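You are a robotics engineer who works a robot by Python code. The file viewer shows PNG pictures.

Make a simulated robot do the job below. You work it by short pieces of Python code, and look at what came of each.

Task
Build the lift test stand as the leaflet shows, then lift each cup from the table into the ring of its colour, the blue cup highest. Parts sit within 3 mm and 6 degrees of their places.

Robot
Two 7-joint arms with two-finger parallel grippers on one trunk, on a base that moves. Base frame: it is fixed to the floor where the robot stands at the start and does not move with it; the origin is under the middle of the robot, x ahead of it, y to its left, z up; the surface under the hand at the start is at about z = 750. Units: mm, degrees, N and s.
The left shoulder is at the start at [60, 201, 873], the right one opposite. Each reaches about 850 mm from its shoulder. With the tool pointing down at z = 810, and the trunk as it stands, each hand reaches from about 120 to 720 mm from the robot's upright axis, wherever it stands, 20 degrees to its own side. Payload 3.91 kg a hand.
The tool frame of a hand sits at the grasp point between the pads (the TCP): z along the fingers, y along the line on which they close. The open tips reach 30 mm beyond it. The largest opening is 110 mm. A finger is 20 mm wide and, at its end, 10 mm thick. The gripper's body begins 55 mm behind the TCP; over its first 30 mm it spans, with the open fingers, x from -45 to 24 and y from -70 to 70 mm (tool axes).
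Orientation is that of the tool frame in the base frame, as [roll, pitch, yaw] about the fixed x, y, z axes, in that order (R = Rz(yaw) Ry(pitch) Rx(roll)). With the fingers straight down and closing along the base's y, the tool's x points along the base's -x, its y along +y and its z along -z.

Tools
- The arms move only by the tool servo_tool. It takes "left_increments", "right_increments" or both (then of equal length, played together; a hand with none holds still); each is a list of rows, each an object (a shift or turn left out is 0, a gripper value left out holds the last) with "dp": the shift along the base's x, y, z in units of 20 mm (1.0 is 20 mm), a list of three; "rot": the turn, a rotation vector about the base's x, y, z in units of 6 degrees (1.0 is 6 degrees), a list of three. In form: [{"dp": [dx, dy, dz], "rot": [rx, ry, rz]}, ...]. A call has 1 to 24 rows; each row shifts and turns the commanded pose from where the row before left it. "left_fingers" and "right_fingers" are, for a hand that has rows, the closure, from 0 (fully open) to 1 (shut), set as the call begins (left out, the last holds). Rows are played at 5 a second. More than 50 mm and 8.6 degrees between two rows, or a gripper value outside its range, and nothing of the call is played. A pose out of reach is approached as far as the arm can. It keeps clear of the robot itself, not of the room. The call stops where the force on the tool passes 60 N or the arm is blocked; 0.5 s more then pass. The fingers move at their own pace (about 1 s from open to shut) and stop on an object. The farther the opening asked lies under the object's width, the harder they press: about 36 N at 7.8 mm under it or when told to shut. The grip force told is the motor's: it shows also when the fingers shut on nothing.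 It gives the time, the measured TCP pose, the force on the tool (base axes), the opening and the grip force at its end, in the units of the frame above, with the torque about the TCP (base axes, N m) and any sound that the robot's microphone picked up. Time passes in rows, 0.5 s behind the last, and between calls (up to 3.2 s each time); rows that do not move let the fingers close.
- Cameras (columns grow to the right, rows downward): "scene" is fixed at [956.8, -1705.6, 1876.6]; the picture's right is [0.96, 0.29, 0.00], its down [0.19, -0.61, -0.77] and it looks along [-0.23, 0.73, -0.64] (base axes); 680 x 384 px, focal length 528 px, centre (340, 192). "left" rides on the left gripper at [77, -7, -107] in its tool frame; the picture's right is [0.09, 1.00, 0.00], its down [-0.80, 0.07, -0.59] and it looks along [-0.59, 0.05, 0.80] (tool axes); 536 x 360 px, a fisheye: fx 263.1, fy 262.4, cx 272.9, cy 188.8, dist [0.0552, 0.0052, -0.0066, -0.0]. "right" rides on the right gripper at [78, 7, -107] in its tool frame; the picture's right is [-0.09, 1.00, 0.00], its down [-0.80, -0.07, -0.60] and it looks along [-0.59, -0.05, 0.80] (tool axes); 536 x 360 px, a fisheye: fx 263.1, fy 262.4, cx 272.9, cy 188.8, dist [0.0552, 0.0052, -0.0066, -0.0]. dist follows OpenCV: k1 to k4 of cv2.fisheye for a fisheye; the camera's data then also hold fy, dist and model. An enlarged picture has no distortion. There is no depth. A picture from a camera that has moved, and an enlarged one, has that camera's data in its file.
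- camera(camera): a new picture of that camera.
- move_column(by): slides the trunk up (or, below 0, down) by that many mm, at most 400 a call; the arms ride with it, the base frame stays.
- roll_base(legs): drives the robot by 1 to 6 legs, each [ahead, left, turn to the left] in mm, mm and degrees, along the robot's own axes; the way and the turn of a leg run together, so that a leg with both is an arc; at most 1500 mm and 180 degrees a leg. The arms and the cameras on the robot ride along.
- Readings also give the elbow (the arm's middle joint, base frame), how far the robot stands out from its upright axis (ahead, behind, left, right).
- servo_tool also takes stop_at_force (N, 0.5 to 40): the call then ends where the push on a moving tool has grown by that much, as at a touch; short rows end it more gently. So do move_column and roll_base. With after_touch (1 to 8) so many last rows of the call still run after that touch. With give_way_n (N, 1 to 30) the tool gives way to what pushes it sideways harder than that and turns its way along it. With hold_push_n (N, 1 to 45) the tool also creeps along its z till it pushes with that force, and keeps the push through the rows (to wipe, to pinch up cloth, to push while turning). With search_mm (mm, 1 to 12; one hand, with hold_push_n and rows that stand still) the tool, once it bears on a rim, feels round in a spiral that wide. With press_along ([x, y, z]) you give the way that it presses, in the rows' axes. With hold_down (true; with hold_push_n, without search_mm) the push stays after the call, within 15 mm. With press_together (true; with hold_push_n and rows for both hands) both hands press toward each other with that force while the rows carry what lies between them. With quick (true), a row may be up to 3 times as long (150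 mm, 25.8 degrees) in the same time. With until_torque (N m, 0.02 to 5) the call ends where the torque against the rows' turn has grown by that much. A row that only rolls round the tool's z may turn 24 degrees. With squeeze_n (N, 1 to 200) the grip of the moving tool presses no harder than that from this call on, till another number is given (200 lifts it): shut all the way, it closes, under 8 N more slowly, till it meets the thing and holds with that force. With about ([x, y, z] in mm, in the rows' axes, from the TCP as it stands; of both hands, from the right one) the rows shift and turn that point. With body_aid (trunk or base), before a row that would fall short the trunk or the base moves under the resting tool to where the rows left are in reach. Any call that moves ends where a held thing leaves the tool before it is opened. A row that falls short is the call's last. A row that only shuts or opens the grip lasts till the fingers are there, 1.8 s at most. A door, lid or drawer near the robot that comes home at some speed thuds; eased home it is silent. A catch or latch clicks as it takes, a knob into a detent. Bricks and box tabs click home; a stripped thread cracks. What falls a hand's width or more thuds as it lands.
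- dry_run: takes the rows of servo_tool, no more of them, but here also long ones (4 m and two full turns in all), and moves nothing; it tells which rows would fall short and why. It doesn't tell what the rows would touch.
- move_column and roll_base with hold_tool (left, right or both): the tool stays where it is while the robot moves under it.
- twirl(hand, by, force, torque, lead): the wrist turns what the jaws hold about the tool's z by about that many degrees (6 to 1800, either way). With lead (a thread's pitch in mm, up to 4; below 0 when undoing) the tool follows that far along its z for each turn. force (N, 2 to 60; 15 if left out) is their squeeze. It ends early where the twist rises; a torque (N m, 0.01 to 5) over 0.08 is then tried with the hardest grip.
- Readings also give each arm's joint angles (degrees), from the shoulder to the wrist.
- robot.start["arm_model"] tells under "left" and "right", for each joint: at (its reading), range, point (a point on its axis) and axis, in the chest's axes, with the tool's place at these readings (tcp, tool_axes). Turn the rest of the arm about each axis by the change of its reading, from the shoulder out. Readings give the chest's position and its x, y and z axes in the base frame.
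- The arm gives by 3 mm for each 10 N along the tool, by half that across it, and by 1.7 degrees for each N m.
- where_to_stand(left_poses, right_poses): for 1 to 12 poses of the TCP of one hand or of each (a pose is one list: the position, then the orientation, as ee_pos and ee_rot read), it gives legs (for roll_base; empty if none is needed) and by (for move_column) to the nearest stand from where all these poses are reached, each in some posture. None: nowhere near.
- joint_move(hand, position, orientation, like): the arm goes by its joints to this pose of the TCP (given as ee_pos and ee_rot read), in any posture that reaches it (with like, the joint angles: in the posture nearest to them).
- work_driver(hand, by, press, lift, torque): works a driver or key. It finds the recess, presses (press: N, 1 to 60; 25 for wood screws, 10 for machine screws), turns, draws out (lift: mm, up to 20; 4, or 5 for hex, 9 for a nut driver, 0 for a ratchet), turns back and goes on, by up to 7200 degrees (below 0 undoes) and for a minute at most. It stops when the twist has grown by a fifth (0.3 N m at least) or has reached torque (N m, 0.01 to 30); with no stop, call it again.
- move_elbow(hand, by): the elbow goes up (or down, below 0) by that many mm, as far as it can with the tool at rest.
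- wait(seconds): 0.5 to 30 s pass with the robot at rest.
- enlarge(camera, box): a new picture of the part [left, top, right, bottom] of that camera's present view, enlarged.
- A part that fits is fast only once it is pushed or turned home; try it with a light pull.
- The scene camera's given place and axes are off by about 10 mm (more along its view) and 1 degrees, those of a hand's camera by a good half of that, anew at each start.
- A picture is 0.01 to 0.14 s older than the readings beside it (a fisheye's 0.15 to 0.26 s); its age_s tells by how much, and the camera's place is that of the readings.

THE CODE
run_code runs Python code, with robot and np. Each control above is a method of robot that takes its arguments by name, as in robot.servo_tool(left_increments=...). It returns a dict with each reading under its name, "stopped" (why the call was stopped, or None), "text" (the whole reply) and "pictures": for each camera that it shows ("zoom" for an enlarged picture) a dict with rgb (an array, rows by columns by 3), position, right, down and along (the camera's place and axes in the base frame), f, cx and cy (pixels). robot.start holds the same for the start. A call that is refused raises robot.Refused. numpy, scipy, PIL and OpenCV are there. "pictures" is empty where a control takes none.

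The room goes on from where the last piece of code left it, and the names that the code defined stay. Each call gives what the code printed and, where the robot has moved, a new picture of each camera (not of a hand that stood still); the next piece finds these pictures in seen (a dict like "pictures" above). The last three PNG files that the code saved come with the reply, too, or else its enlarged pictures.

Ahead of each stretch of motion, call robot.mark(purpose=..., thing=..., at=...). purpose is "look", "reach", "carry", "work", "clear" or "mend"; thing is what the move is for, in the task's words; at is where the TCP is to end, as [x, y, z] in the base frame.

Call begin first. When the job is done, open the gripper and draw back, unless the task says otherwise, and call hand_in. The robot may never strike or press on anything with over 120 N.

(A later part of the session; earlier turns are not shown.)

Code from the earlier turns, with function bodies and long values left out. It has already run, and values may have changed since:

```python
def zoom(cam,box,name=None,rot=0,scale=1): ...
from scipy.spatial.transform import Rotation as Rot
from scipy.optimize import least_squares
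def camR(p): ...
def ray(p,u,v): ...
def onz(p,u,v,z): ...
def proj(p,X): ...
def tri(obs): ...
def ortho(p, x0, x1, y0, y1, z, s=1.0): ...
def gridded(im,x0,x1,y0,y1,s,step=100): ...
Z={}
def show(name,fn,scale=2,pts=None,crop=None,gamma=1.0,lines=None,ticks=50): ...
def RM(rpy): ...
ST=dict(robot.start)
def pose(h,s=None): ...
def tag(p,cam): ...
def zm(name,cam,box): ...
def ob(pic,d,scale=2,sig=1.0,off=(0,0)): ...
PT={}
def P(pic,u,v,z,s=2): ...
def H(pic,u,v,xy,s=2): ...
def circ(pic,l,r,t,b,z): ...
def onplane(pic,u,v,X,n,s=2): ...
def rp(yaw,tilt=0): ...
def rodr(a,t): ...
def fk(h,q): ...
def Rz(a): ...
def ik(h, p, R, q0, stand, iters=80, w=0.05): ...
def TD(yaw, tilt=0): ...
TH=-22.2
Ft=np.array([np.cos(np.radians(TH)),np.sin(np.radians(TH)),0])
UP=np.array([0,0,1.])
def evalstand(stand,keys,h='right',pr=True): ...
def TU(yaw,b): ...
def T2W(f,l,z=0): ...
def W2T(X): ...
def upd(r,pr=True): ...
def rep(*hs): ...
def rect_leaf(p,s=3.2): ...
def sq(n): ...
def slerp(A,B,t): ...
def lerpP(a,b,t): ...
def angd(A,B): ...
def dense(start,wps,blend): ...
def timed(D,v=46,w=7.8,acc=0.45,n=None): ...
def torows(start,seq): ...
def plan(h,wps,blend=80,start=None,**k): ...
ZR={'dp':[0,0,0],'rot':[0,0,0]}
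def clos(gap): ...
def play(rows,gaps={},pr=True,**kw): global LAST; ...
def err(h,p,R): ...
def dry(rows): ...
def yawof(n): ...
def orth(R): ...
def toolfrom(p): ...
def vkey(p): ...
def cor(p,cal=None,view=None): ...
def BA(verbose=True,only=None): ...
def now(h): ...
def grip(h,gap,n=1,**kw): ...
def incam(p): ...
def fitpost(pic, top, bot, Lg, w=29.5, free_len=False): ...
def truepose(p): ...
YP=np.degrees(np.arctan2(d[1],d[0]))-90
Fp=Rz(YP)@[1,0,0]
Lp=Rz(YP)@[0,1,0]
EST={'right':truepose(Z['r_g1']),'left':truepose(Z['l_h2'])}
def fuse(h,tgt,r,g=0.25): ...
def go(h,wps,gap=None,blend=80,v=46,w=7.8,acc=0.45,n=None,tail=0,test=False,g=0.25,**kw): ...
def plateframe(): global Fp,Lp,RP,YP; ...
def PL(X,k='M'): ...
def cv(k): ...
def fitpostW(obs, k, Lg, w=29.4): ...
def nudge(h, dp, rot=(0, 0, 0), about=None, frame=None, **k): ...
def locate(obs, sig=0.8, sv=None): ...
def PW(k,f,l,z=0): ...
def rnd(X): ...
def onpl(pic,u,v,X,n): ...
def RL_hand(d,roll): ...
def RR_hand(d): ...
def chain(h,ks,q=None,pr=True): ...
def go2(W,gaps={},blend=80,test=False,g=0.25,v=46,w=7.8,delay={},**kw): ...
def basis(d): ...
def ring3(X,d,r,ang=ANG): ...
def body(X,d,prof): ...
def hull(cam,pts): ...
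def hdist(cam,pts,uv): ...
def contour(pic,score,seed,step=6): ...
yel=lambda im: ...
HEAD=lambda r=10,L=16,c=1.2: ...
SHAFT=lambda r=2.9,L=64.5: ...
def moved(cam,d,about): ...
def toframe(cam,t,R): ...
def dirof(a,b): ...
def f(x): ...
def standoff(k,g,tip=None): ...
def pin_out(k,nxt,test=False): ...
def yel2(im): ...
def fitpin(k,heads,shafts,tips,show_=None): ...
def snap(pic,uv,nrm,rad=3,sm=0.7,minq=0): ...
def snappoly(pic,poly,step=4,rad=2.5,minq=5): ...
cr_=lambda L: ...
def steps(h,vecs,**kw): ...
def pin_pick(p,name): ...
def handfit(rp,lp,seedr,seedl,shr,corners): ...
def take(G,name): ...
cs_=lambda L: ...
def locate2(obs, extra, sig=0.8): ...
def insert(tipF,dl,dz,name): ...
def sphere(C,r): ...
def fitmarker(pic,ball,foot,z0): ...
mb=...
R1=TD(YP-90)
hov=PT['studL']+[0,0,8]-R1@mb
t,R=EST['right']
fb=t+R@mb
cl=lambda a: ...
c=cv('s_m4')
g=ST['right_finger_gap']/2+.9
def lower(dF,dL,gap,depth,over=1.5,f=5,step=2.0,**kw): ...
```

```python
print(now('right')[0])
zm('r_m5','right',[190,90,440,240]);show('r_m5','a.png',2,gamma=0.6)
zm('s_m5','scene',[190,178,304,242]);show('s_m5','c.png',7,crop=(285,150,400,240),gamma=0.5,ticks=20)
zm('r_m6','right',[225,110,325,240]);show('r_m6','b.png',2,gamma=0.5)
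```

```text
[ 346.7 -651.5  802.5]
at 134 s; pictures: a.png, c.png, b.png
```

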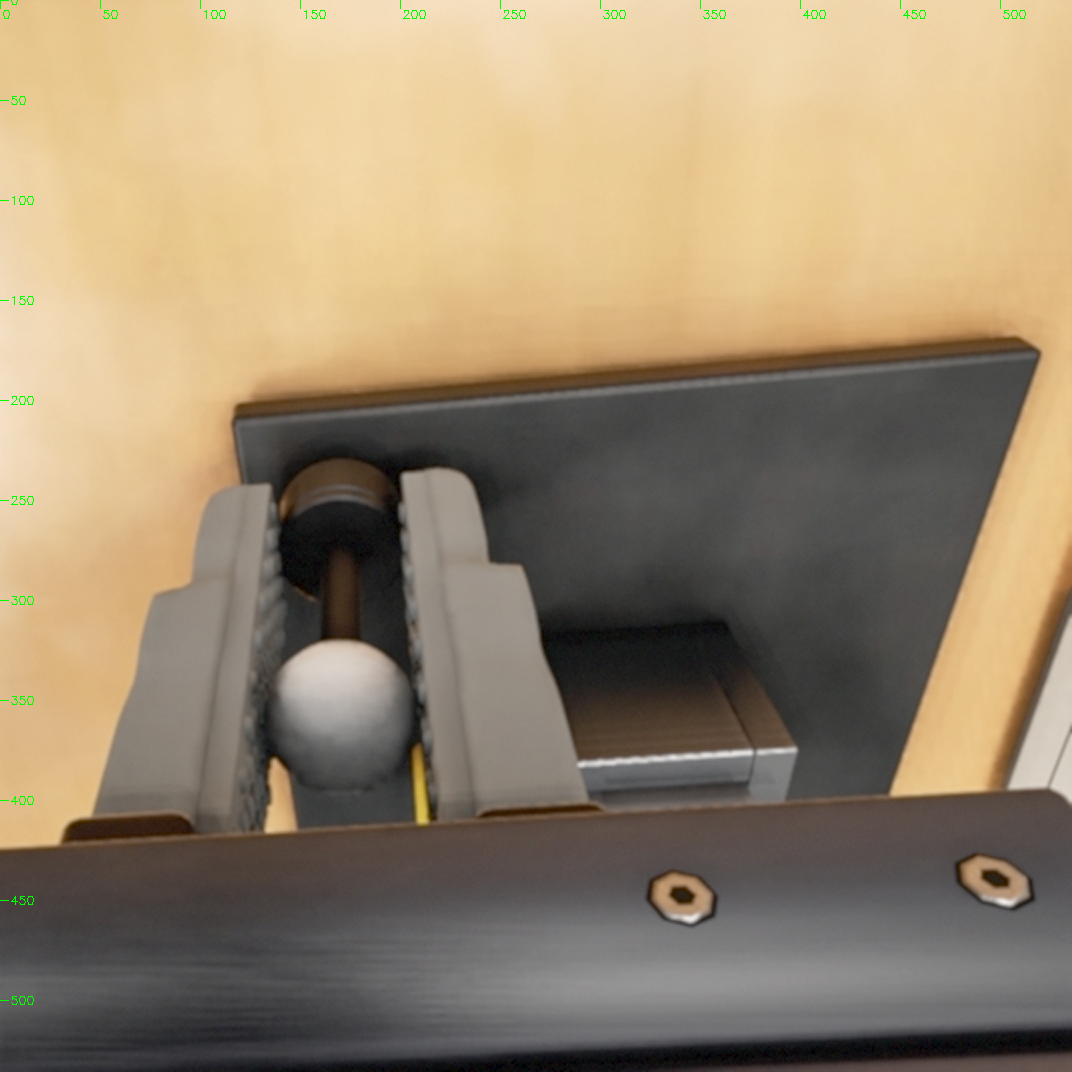

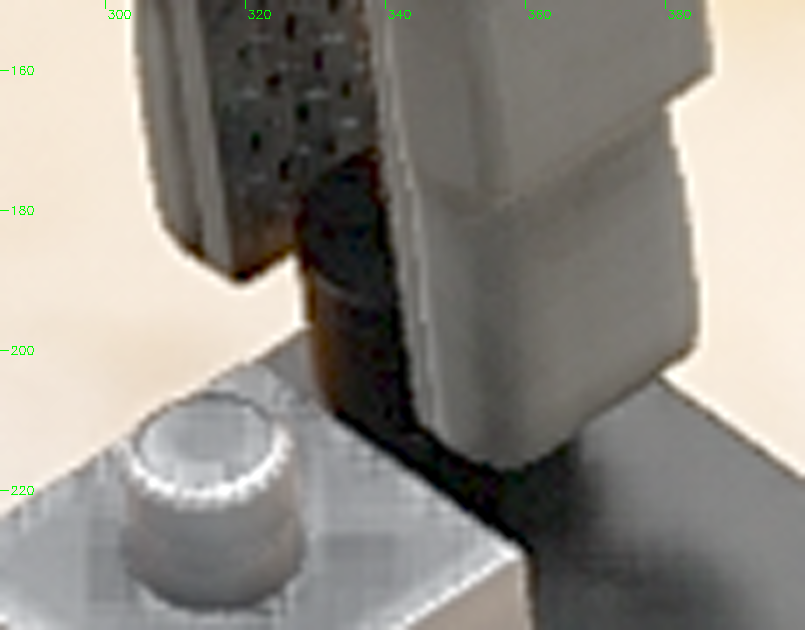

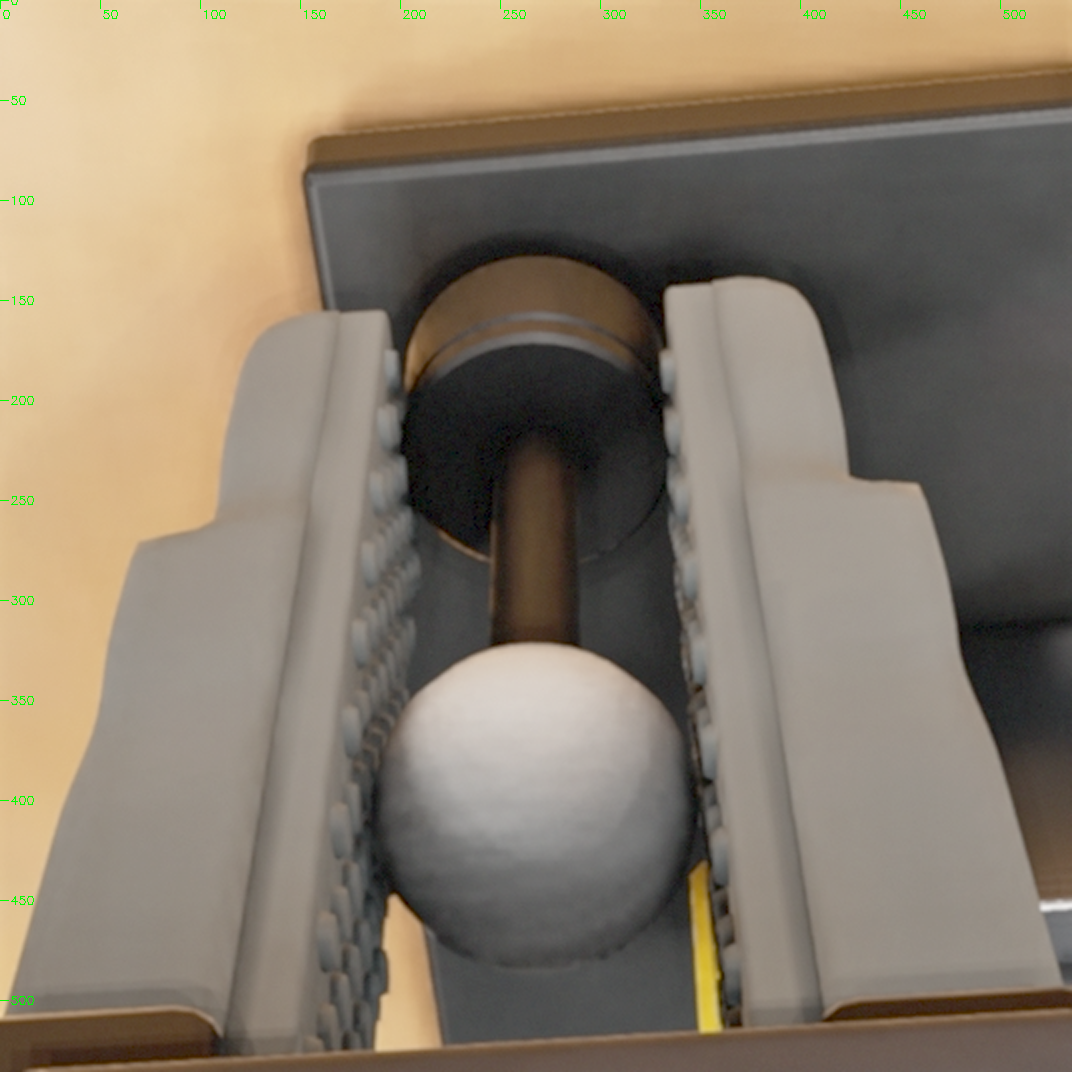

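```python
tp,Rp=truepose(Z['r_m4']);q=np.array([-10,-g,30.]);uv=proj(cv('s_m4'),tp+Rp@q)[0]+np.array([31,66])/7
EST['right']=locate2([('r_m5','pfl',233,421),('r_m5','pbl',1041,352),('r_m5',PW('L',22,22),798,748)],[('s_m5',q,*uv,0.4)])
t,R=EST['right'];fb=t+R@mb;print('foot - stud top',((fb-PT['studL'])@RP).round(2).tolist(),'tilt',np.round(np.degrees(Rot.from_matrix(R@R1.T).as_rotvec())@RP,2).tolist())
mb2=fitmarker('r_m6',[(535,641),(420,692),(695,800),(535,968),(410,917),(655,917),(650,695)],[(537,254),(445,290),(625,288),(450,540),(625,540),(668,440),(402,440)],36.9)
print(LAST['text'])
```

```text
view [-0.67, 1.05, 2.05, 0.01, 0.06, -0.02] res [0.7, 0.5, -0.5, -0.1, -0.1, 0.0, -0.2, 1.1]
foot - stud top [0.08, 0.13, -1.32] tilt [-0.02, -0.31, -0.08]
foot bottom in tool [0.51, -0.21, 36.54, 9.42, 9.82, 13.89] [1.2, -0.5, -1.1, -0.8, 1.8, 0.2, -1.2, 0.9, -0.8, 0.8, -1.0, 1.3, 0.1, -1.1, -0.5, -0.4, 0.1, 0.9]
time_s: 134.3
left_ee_pos: [840.4, -61.2, 1060.5]
left_ee_rot: [-180.0, 0.0, 119.9]
left_force: [-1.0, -0.6, 0.0]
left_moment: [-0.02, 0.02, 0.01]
left_finger_gap: 23.9
left_grasp_force: 0.1
left_joint angles: [34.6, 4.8, 33.2, 115.7, -25.7, 62.1, -27.4]
left_elbow: [608.2, 86.4, 1413.3]
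right_ee_pos: [346.0, -651.2, 804.4]
right_ee_rot: [179.7, 0.2, 64.8]
right_force: [0.1, -0.1, 0.4]
right_moment: [-0.01, -0.01, 0.0]
right_finger_gap: 18.9
right_grasp_force: 20.8
right_joint angles: [73.5, 29.7, -6.5, 131.2, 26.7, -0.8, -11.8]
right_elbow: [340.1, -650.7, 1321.8]
right joints allow a turn about the tool's z of: [250.0, -280.0]
trunk travel left (down, up): [-545.0, 45.0]
robot x, y, heading: [408.3, -188.3, -21.6]
stands out: [409.0, 287.0, 398.0, 525.0]
chest position: [408.9, -189.7, 1101.0]
chest axes: [[0.9298, -0.3681, -0.0008], [0.3681, 0.9298, 0.0005], [0.0005, -0.0008, 1.0]]
stopped in row 6 (right hand): the force on the tool changed by as much as was asked; the commanded pose now lies on the row's line, as far along as the tool got
at 134 s; pictures: none, as the robot has not moved
```

```python
robot.mark(purpose='work',thing='first ball marker',at=rnd(EST['right'][0]-[0,0,7.8]))
r=play({'right':[ZR]*2},hold_push_n=12,search_mm=2);rep('right');print((pose('right')[0]-EST['right'][0])@RP)
```

```text
t 136.5 stopped stopped in row 2 (right hand): it sank and bears again, or is held from two sides; the commanded pose is now the measured one
   ["right joints allow a turn about the tool's z of: [250.0, -280.0]", 'the right tool went since the first touch: [-0.1, 0.1, -0.7]', 'heard: snap', 'stopped in row 2 (right hand): it sank and bears again, or is held from two sides; the commanded pose is now the measured one']
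right pos [345.2, -651.8, 796.4] rot [-179.6, -0.1, 64.7] F [-2.9, 1.7, 1.5] M [-0.01, 0.04, 0.03] gap 18.9 grip 21.1 q [72.7, 31.4, -7.1, 130.4, 27.0, -1.3, -11.5]
base [408.2, -188.3, -21.6] chest [408.8, -189.5, 1100.9]
[-0.1 -1.6 -8.1]
at 136 s; pictures: scene, right
```

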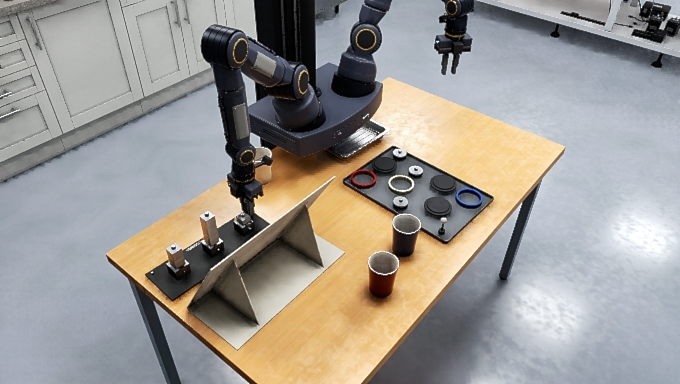

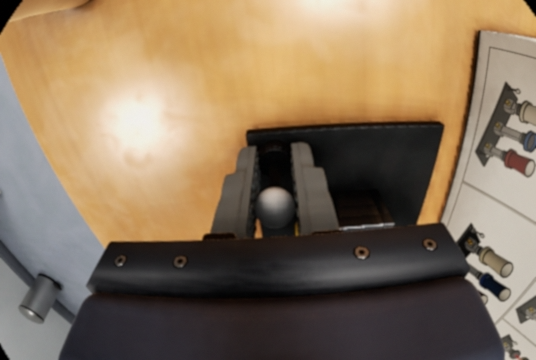

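```python
EST['right']=lerpP(pose('right'),now('right'),0.5)
robot.mark(purpose='clear',thing='first ball marker',at=rnd(EST['right'][0]))
grip('right',31)
b2=PT['ball2'].copy();Rb=TD(TH-88);t,R=EST['right']
wps=[(t+[0,0,110],R,40),(T2W(730,-290,925),Rb,120),(np.array([*(b2-Ft*15)[:2],925]),Rb,55),(np.array([*b2[:2],850]),Rb)]
go('right',wps,test=True)
robot.mark(purpose='reach',thing='second ball marker',at=rnd([*b2[:2],789]))
go('right',wps)
```

```text
t 137.8 stopped None
   ["right joints allow a turn about the tool's z of: [250.0, -280.0]"]
right pos [346.6, -650.7, 796.8] rot [-179.7, -0.1, 64.7] F [0.0, 0.0, 0.1] M [0.0, 0.02, 0.04] gap 30.8 grip 0.1 q [72.7, 31.4, -7.1, 130.5, 27.0, -1.5, -11.5]
base [408.3, -188.3, -21.6] chest [409.0, -189.8, 1101.0]
19 rows: every row is in reach
t 142.5 stopped None
   ["right joints allow a turn about the tool's z of: [100.0, -290.0]"]
right pos [932.2, -541.9, 849.3] rot [179.9, 0.1, 69.8] F [-1.0, 0.9, -0.8] M [0.01, 0.02, 0.01] gap 30.8 grip 0.0 q [-14.6, 69.2, -19.9, 61.0, -1.9, 53.3, 96.6]
base [408.3, -188.3, -21.6] chest [411.3, -190.9, 1101.5]
  err [ 1.1  0.9 -0.7] [-0.13, -0.06, 0.0]
at 143 s; pictures: scene, right
```

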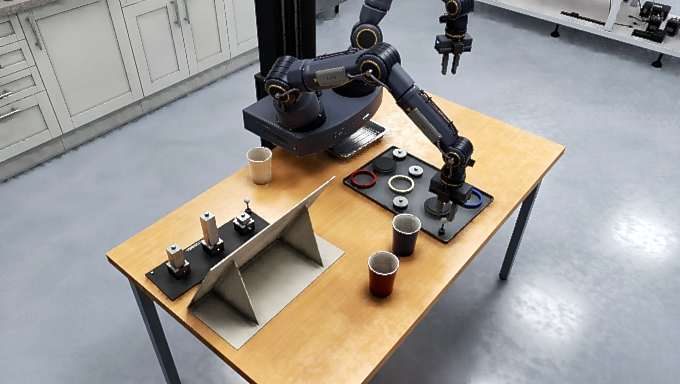

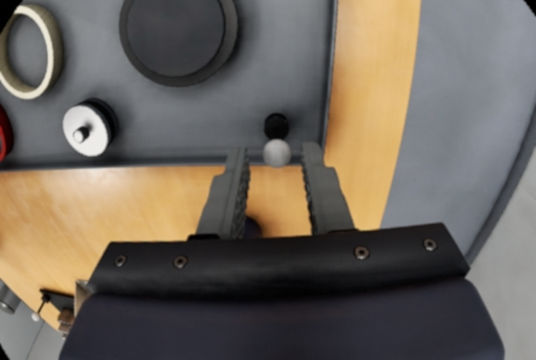

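```python
print(now('right')[0])
zm('r_m7','right',[130,20,360,190]);show('r_m7','a.png',2,gamma=0.7)
zm('s_m7','scene',[190,178,304,242]);show('s_m7','c.png',2,gamma=0.6)
```

```text
[ 932.4 -540.1  849.6]
at 143 s; pictures: a.png, c.png
```

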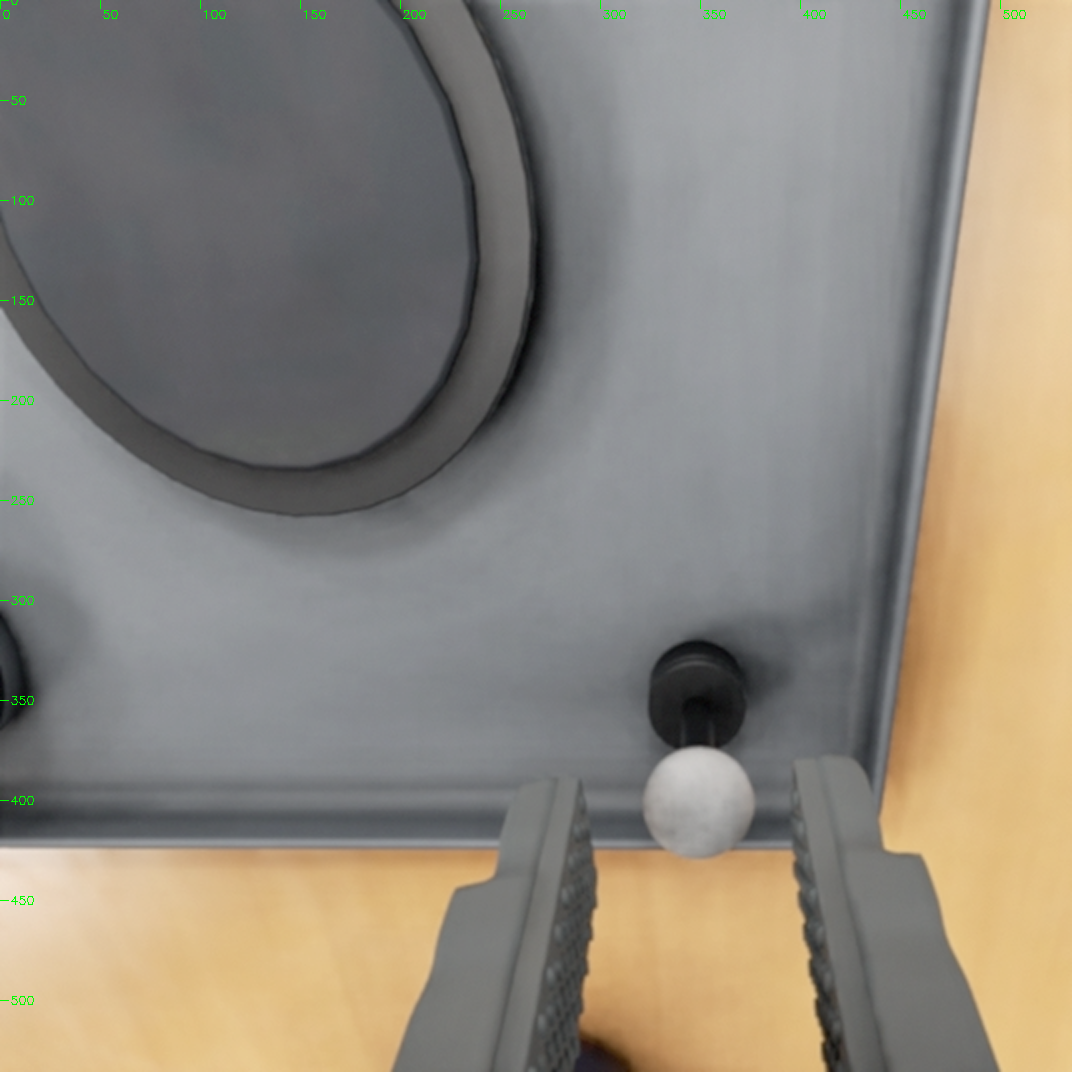

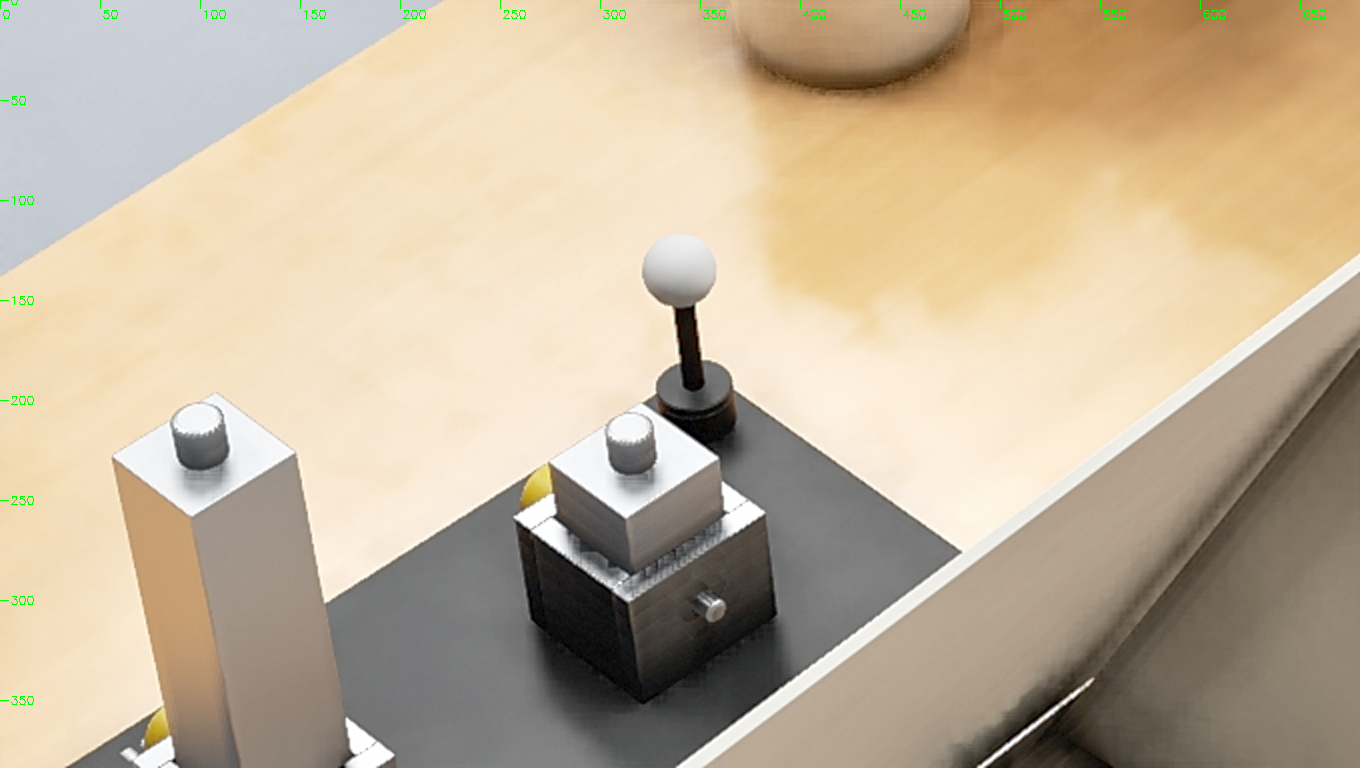

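```python
print('ball 1 above plate',H('s_m7',679,270,PT['studL'])-[*PT['studL'][:2],PT['pfl'][2]])
EST['right']=locate([('r_m7','ball2',699,802),('r_m7',np.array([*b2[:2],767.5]),697,703)])
print(EST['right'][0],'rim',(onz(cv('r_m7'),880/2,703/2,763)-b2)@Rb)
go('right',[(np.array([*b2[:2],825]),Rb),(np.array([*b2[:2],789]),Rb)],blend=15,v=25,g=0.3)
grip('right',0)
```

```text
ball 1 above plate [-0.1 -0.1 53.3]
view [-1.28, 0.47, -0.35, -0.04, 0.05, -0.0] res [-0.3, -1.7, -0.3, 1.9]
[ 931.1 -539.6  849.3] rim [-4.6 37.5 43.3]
t 143.8 stopped None
   ["right joints allow a turn about the tool's z of: [90.0, -290.0]"]
right pos [932.3, -544.4, 787.5] rot [179.9, 0.1, 69.8] F [-0.2, 0.1, -0.6] M [-0.03, 0.03, -0.01] gap 30.8 grip 0.1 q [-11.6, 76.2, -19.6, 57.9, -1.4, 48.9, 95.9]
base [408.3, -188.3, -21.6] chest [411.3, -190.9, 1101.5]
  err [ 1.2 -1.6 -1.5] [-0.13, -0.06, 0.0]
t 145.2 stopped None
   ["right joints allow a turn about the tool's z of: [90.0, -290.0]"]
right pos [931.8, -545.0, 789.5] rot [-179.9, 0.2, 69.8] F [0.5, 0.7, -0.5] M [-0.02, 0.0, -0.01] gap 18.9 grip 21.1 q [-11.6, 76.3, -19.6, 57.5, -1.4, 49.3, 95.9]
base [408.3, -188.3, -21.6] chest [411.3, -190.9, 1101.5]
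at 145 s; pictures: scene, right
```

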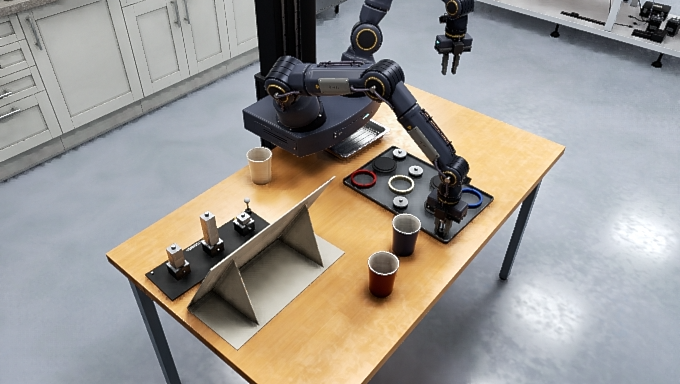

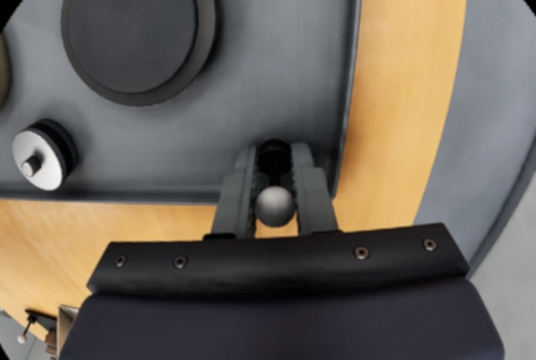

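```python
print(now('right')[0])
zm('r_m8','right',[225,125,325,240]);show('r_m8','a.png',2,gamma=0.6)
```

```text
[ 932.  -545.   788.5]
at 145 s; pictures: a.png
```

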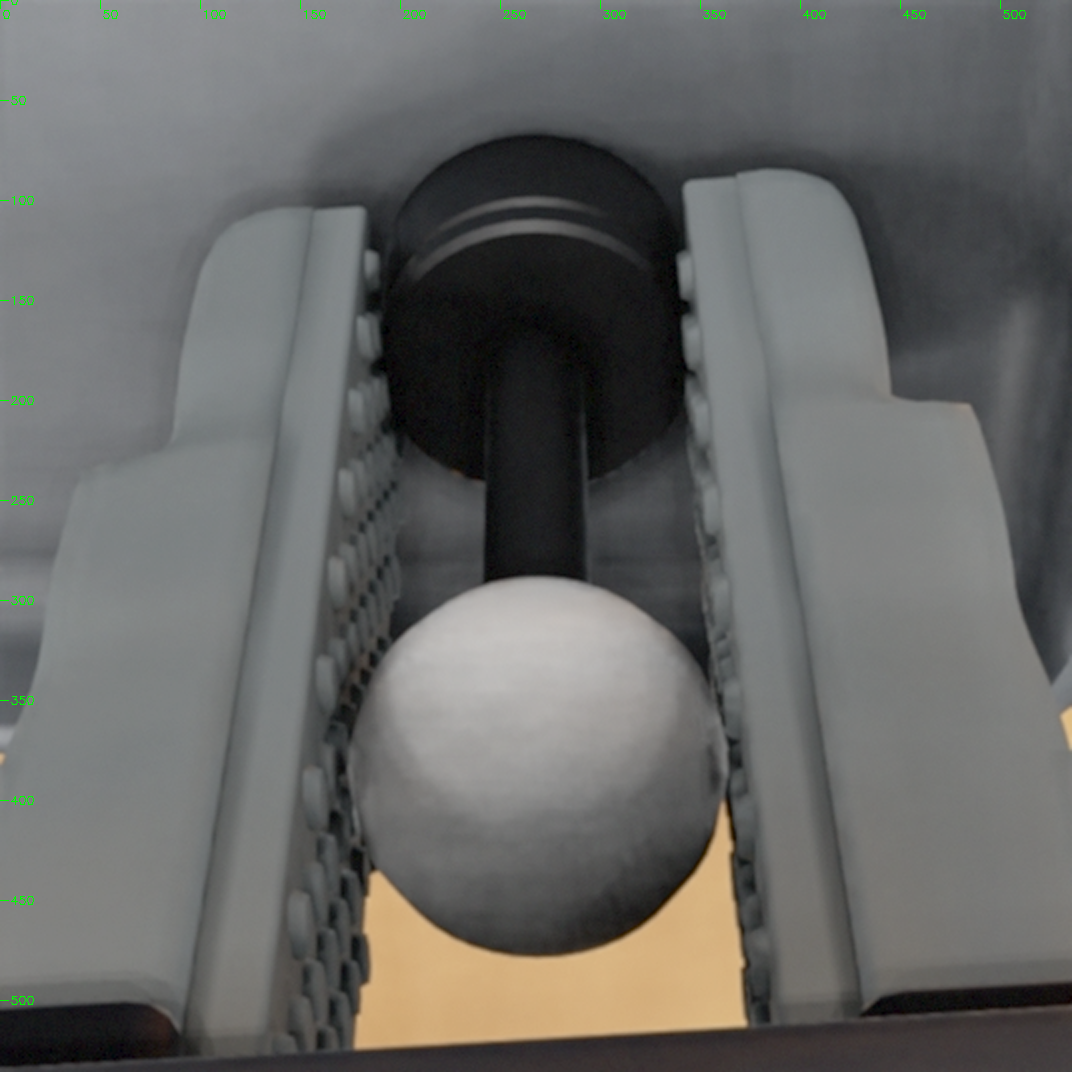

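```python
FLOOR=753.3
def fitmarker(pic,ball,foot,z0):
    ci=incam(Z[pic]);ball=np.array(ball)/2;foot=np.array(foot)/2
    def geo(x): return sphere(x[:3]-[0,0,53.0],x[3]),body(x[:3],np.array([0,0,-1.]),[(0,x[4]-.6),(.6,x[4]),(x[5]-.6,x[4]),(x[5],x[4]-.6)])
    def f(x):
        a,b=geo(x);return np.concatenate([hdist(ci,a,ball),hdist(ci,b,foot),[(x[2]-z0)/.6,(x[3]-9.45)/.08,(x[4]-9.8)/.15,(x[5]-14)/.5]])
    s=least_squares(f,[0,0,z0,9.45,9.8,13]);print('foot bottom in tool',np.round(s.x,2).tolist(),np.round(s.fun,1).tolist());return s.x[:3]
mb=fitmarker('r_m8',[(538,576),(400,633),(724,775),(540,956),(400,900),(680,893),(670,630)],[(535,134),(440,168),(630,166),(440,463),(635,461),(686,350),(385,350)],788.5-FLOOR)
EST['right']=(np.array([932.0,-544.7,788.5]),Rb)
R1=TD(YP-100);hov=PT['studR']+[0,0,8]-R1@mb;t0=EST['right'][0]
wps=[(t0+[0,0,135],Rb,50),(T2W(720,-300,945),TD(TH-92),120),(T2W(545,-570,945),R1,90),(np.array([*(hov+Lp*5)[:2],925]),R1,55),(hov,R1)]
go('right',wps,test=True)
robot.mark(purpose='carry',thing='second ball marker',at=rnd(hov-[0,0,17]))
go('right',wps)
```

```text
foot bottom in tool [1.64, -0.02, 36.16, 9.53, 9.62, 14.69] [0.5, 0.7, -1.1, -0.5, 0.4, 0.5, 0.7, -0.3, -0.9, -0.0, 0.0, 0.8, -0.1, -0.4, 1.6, 1.0, -1.2, 1.4]
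27 rows: every row is in reach
t 148.6 stopped None
   ["right joints allow a turn about the tool's z of: [90.0, -250.0]"]
t 152.4 stopped None
   ["right joints allow a turn about the tool's z of: [180.0, -190.0]"]
right pos [201.8, -958.7, 816.2] rot [179.8, 0.0, 55.1] F [0.5, 0.0, -0.3] M [0.0, 0.01, 0.01] gap 18.8 grip 21.4 q [72.3, 59.4, -40.1, 47.7, 38.5, 62.0, 0.8]
base [408.3, -188.3, -21.6] chest [408.2, -190.9, 1101.3]
  err [1.5 0.5 3.1] [-0.11, -0.16, 0.32]
at 152 s; pictures: scene, right
```

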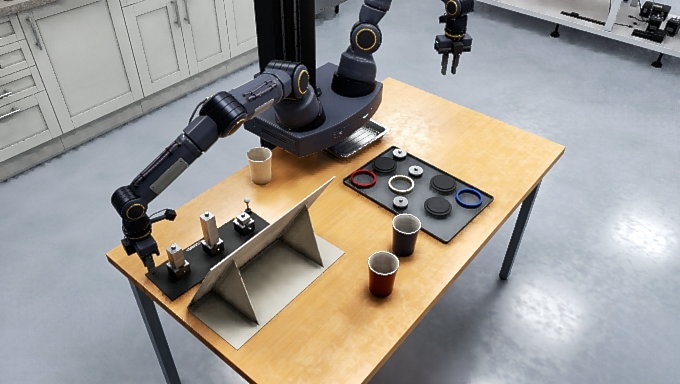

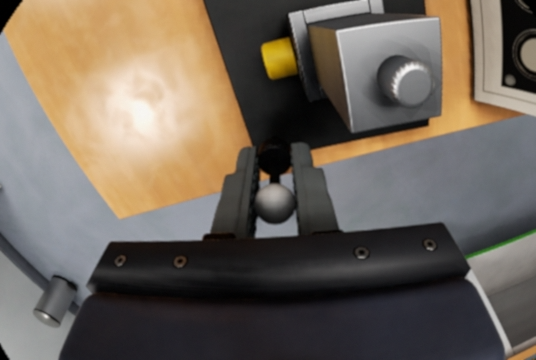

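```python
print(now('right')[0],hov)
zm('r_m9','right',[200,0,480,240]);show('r_m9','a.png',2,gamma=0.6)
zm('s_m9','scene',[110,235,224,299]);show('s_m9','c.png',2,gamma=0.6)
```

```text
[ 201.3 -958.3  815.8] [ 200.3 -959.2  813.1]
at 152 s; pictures: a.png, c.png
```

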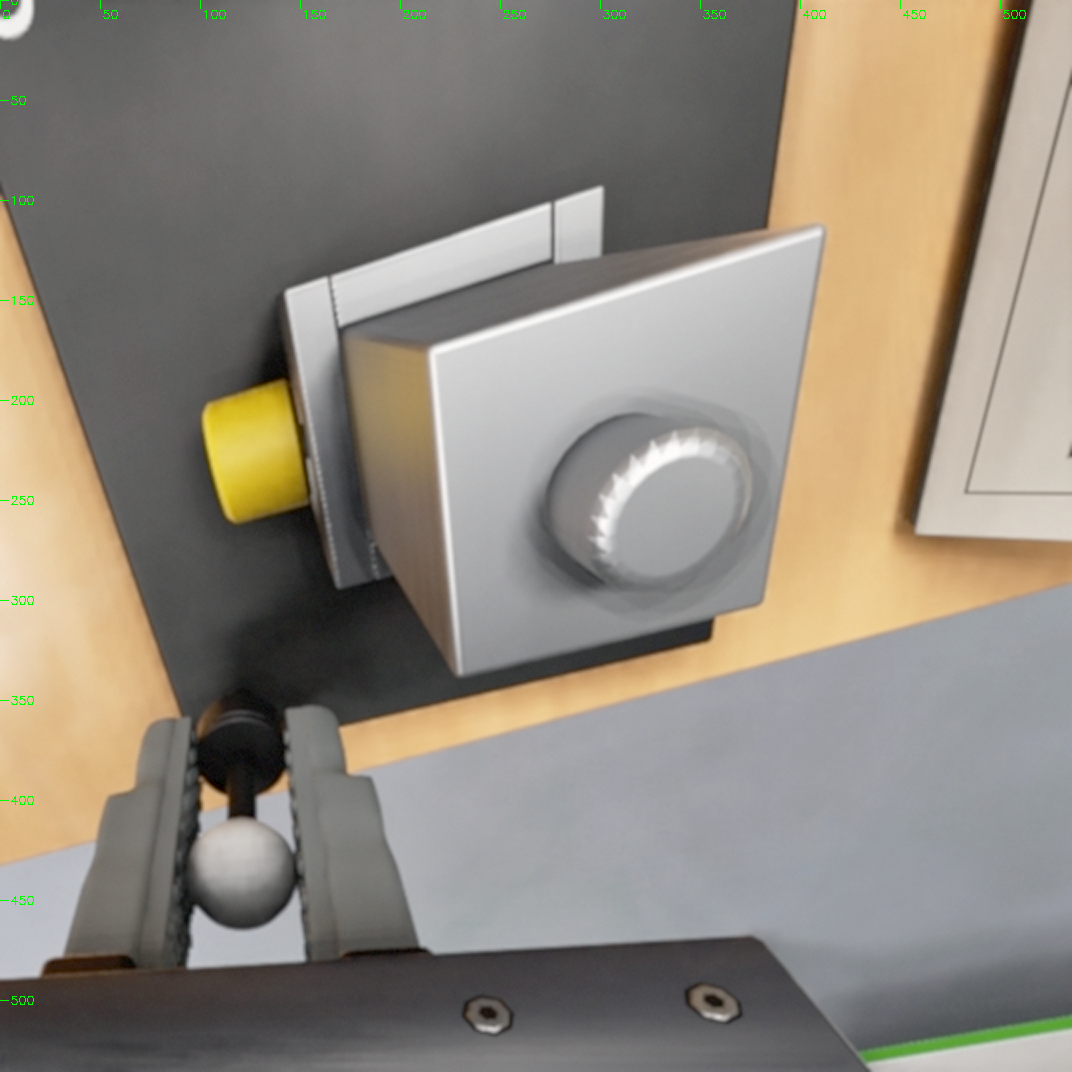

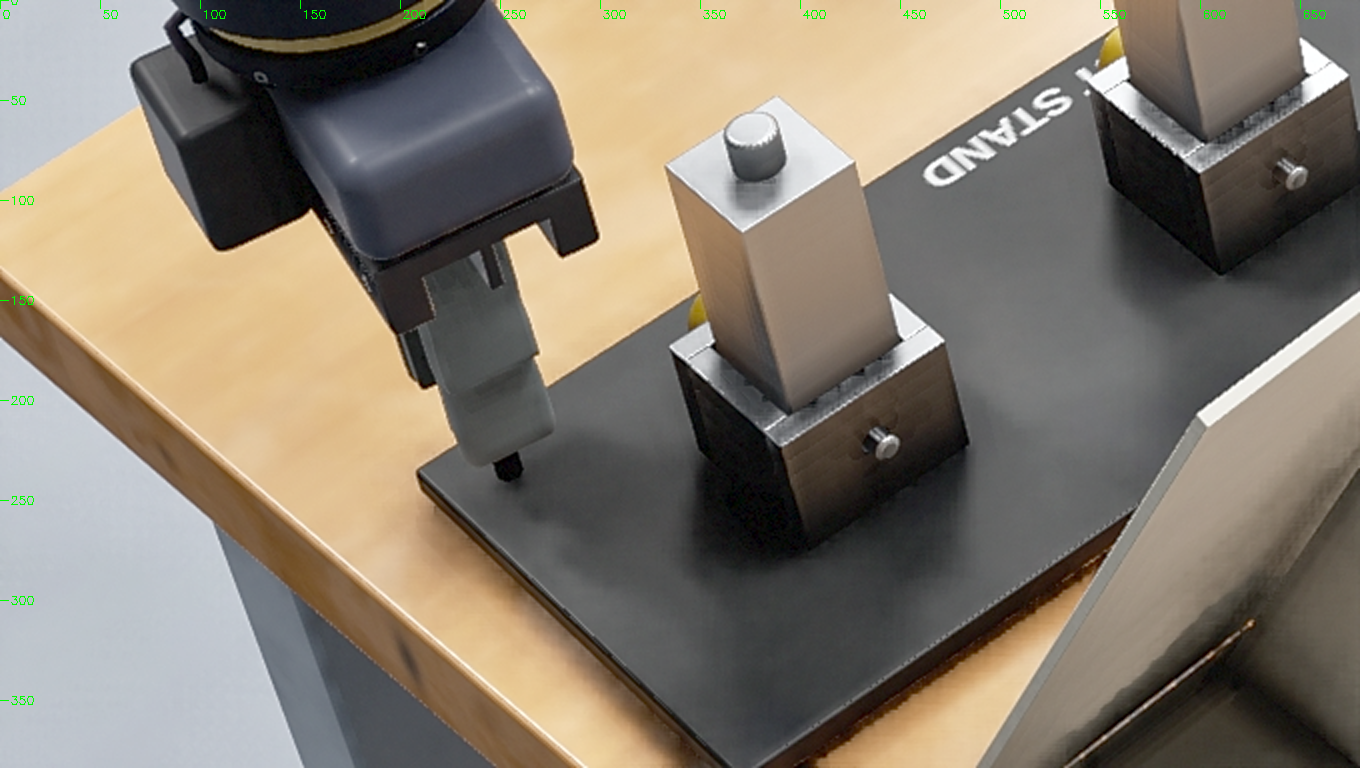

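```python
show('r_m9','a.png',2);show('s_m9','b.png',2)
tR=locate([('r_m9',PW('R',-22,22),284,291),('r_m9',PW('R',22,22),603,185),('r_m9',PW('R',-22,-22),337,589),('r_m9','pbr',711,640)])
print(tR[0], mb)
t,R=tR
print(((t+R@mb-PT['studR'])@RP).round(2))
t,R=EST['right'];print(((t+R@mb-PT['studR'])@RP).round(2))
```

```text
view [-0.65, -0.37, 0.43, 0.01, 0.0, -0.04] res [-0.3, -0.1, 0.4, 0.0, 0.0, 0.2, -0.3, 0.3]
[ 200.6 -958.7  816.2] [ 1.6 -0.  36.2]
[ 0.2  0.7 11.1]
[0.3 0.3 8.8]
at 152 s; pictures: a.png, b.png
```

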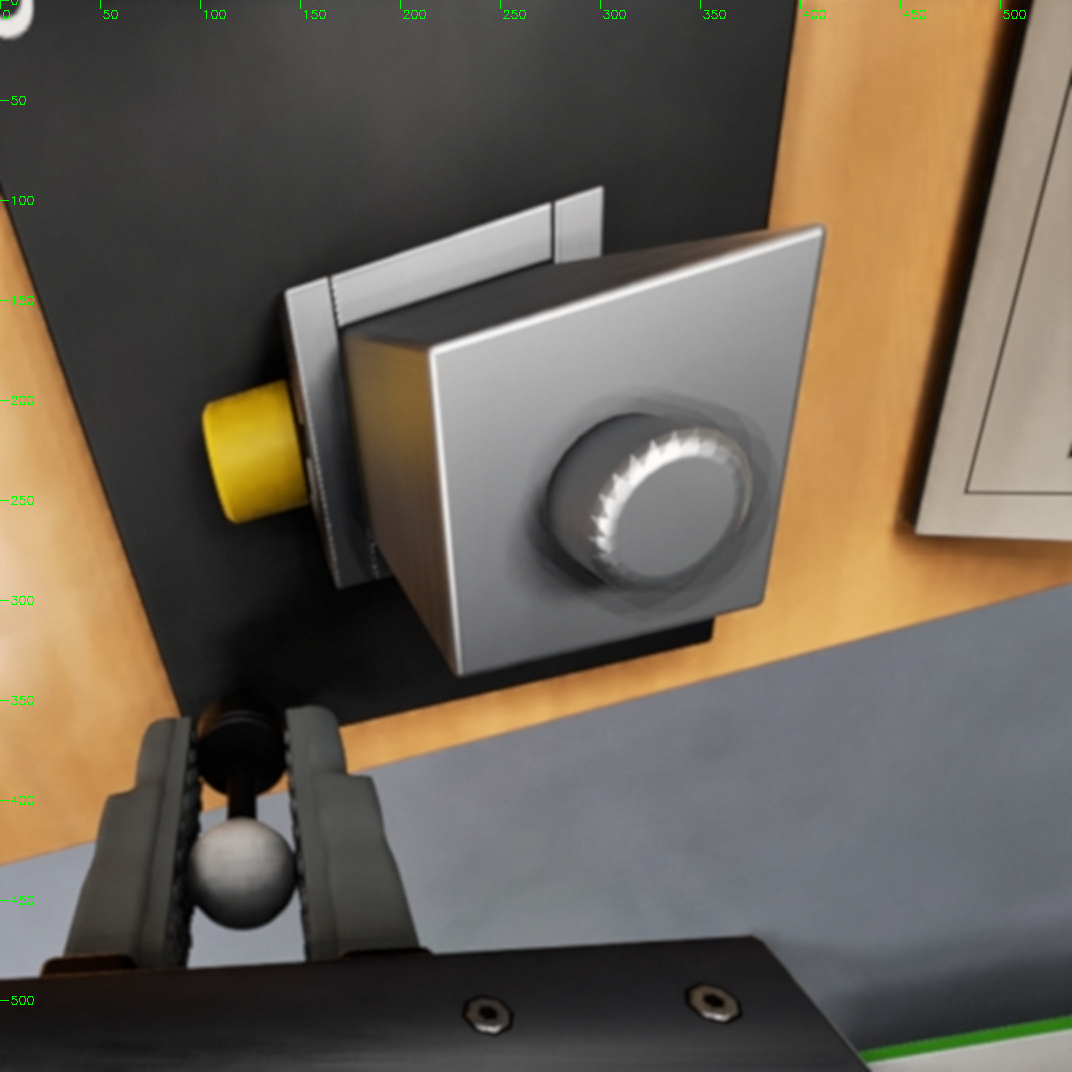

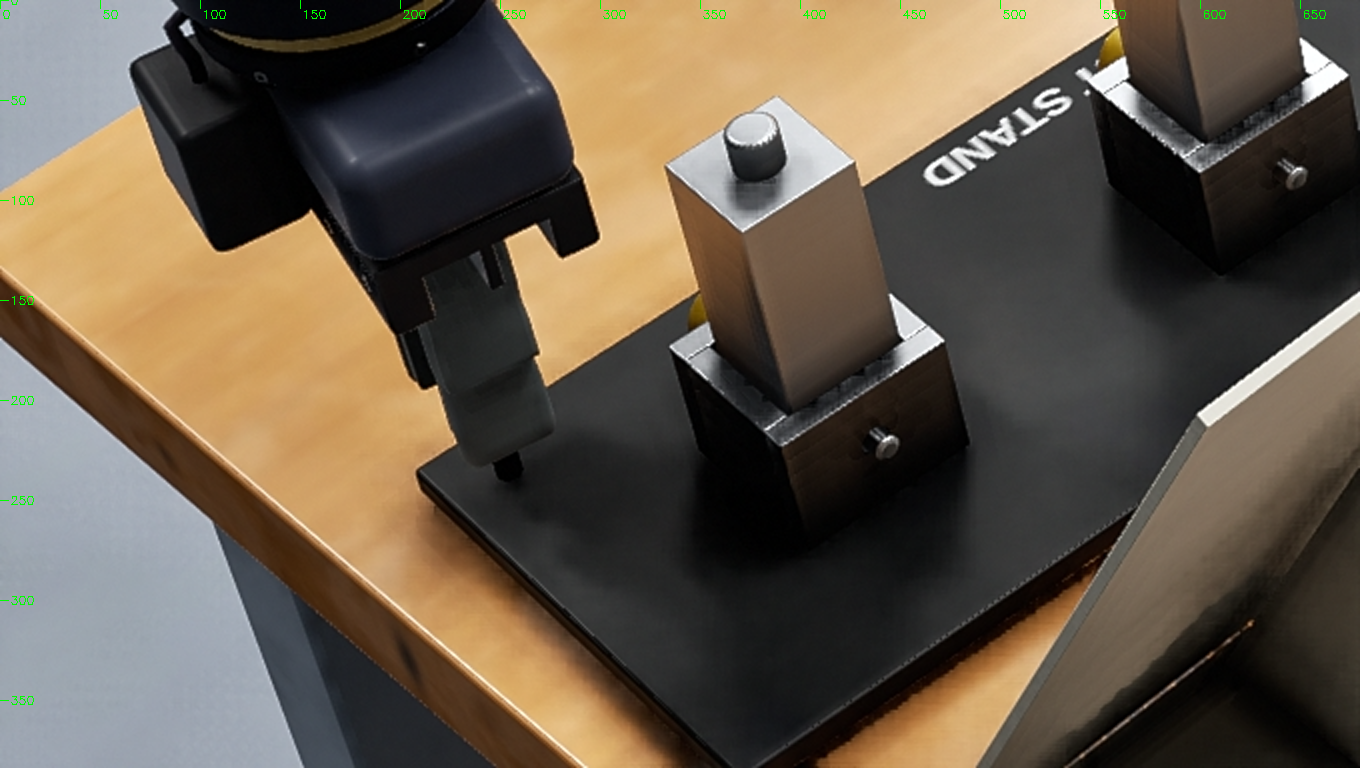

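```python
EST['right']=tR
robot.mark(purpose='carry',thing='ball marker onto the right stud',at=(tR[0]-UP*20).round(1).tolist())
r=lower(-0.2,-0.6,11.1,9.1)
print(r['stopped']);t,R=EST['right'];print(((t+R@mb-PT['studR'])@RP).round(2))
```

```text
t 154.8 stopped stopped in row 9 (right hand): the force on the tool changed by as much as was asked; the commanded pose now lies on the row's line, as far along as the tool got
   ["right joints allow a turn about the tool's z of: [180.0, -190.0]", 'heard: snap', "stopped in row 9 (right hand): the force on the tool changed by as much as was asked; the commanded pose now lies on the row's line, as far along as the tool got"]
right pos [200.2, -959.9, 796.4] rot [179.9, -0.1, 55.1] F [0.4, -0.4, 0.0] M [0.05, 0.01, 0.0] gap 18.8 grip 21.7 q [72.5, 62.3, -41.6, 45.9, 41.1, 61.7, 0.4]
base [408.2, -188.3, -21.6] chest [408.2, -190.9, 1101.1]
  moved [  0.1  -1.3 -19.8] of [ -0.2  -0.6 -21.7]
stopped in row 9 (right hand): the force on the tool changed by as much as was asked; the commanded pose now lies on the row's line, as far along as the tool got
[ 0.2 -0.6 -8.7]
at 155 s; pictures: scene, right
```

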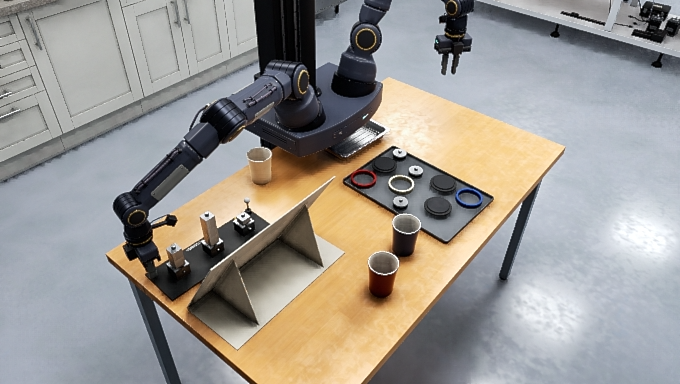

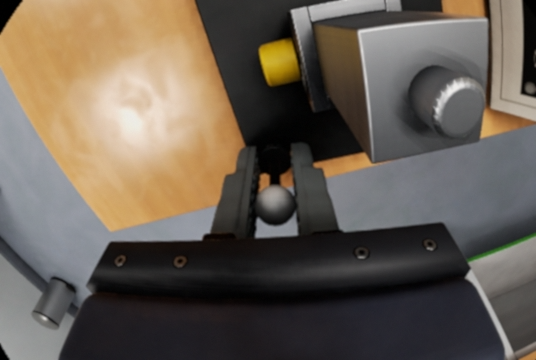

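```python
zm('s_m10','scene',[130,240,200,290]);show('s_m10','a.png',2)
zm('r_m10','right',[200,60,400,240]);show('r_m10','b.png',2,gamma=0.6)
for k in ('cellA','cellB','cellC'): print(k,PT[k],W2T(PT[k]))
```

```text
cellA [ 728.8 -210.2  785.2] [754.1  80.8 785.2]
cellB [ 801.9 -290.2  785.2] [852.1  34.4 785.2]
cellC [ 786.4 -463.9  785.3] [ 903.4 -132.4  785.3]
at 155 s; pictures: a.png, b.png
```

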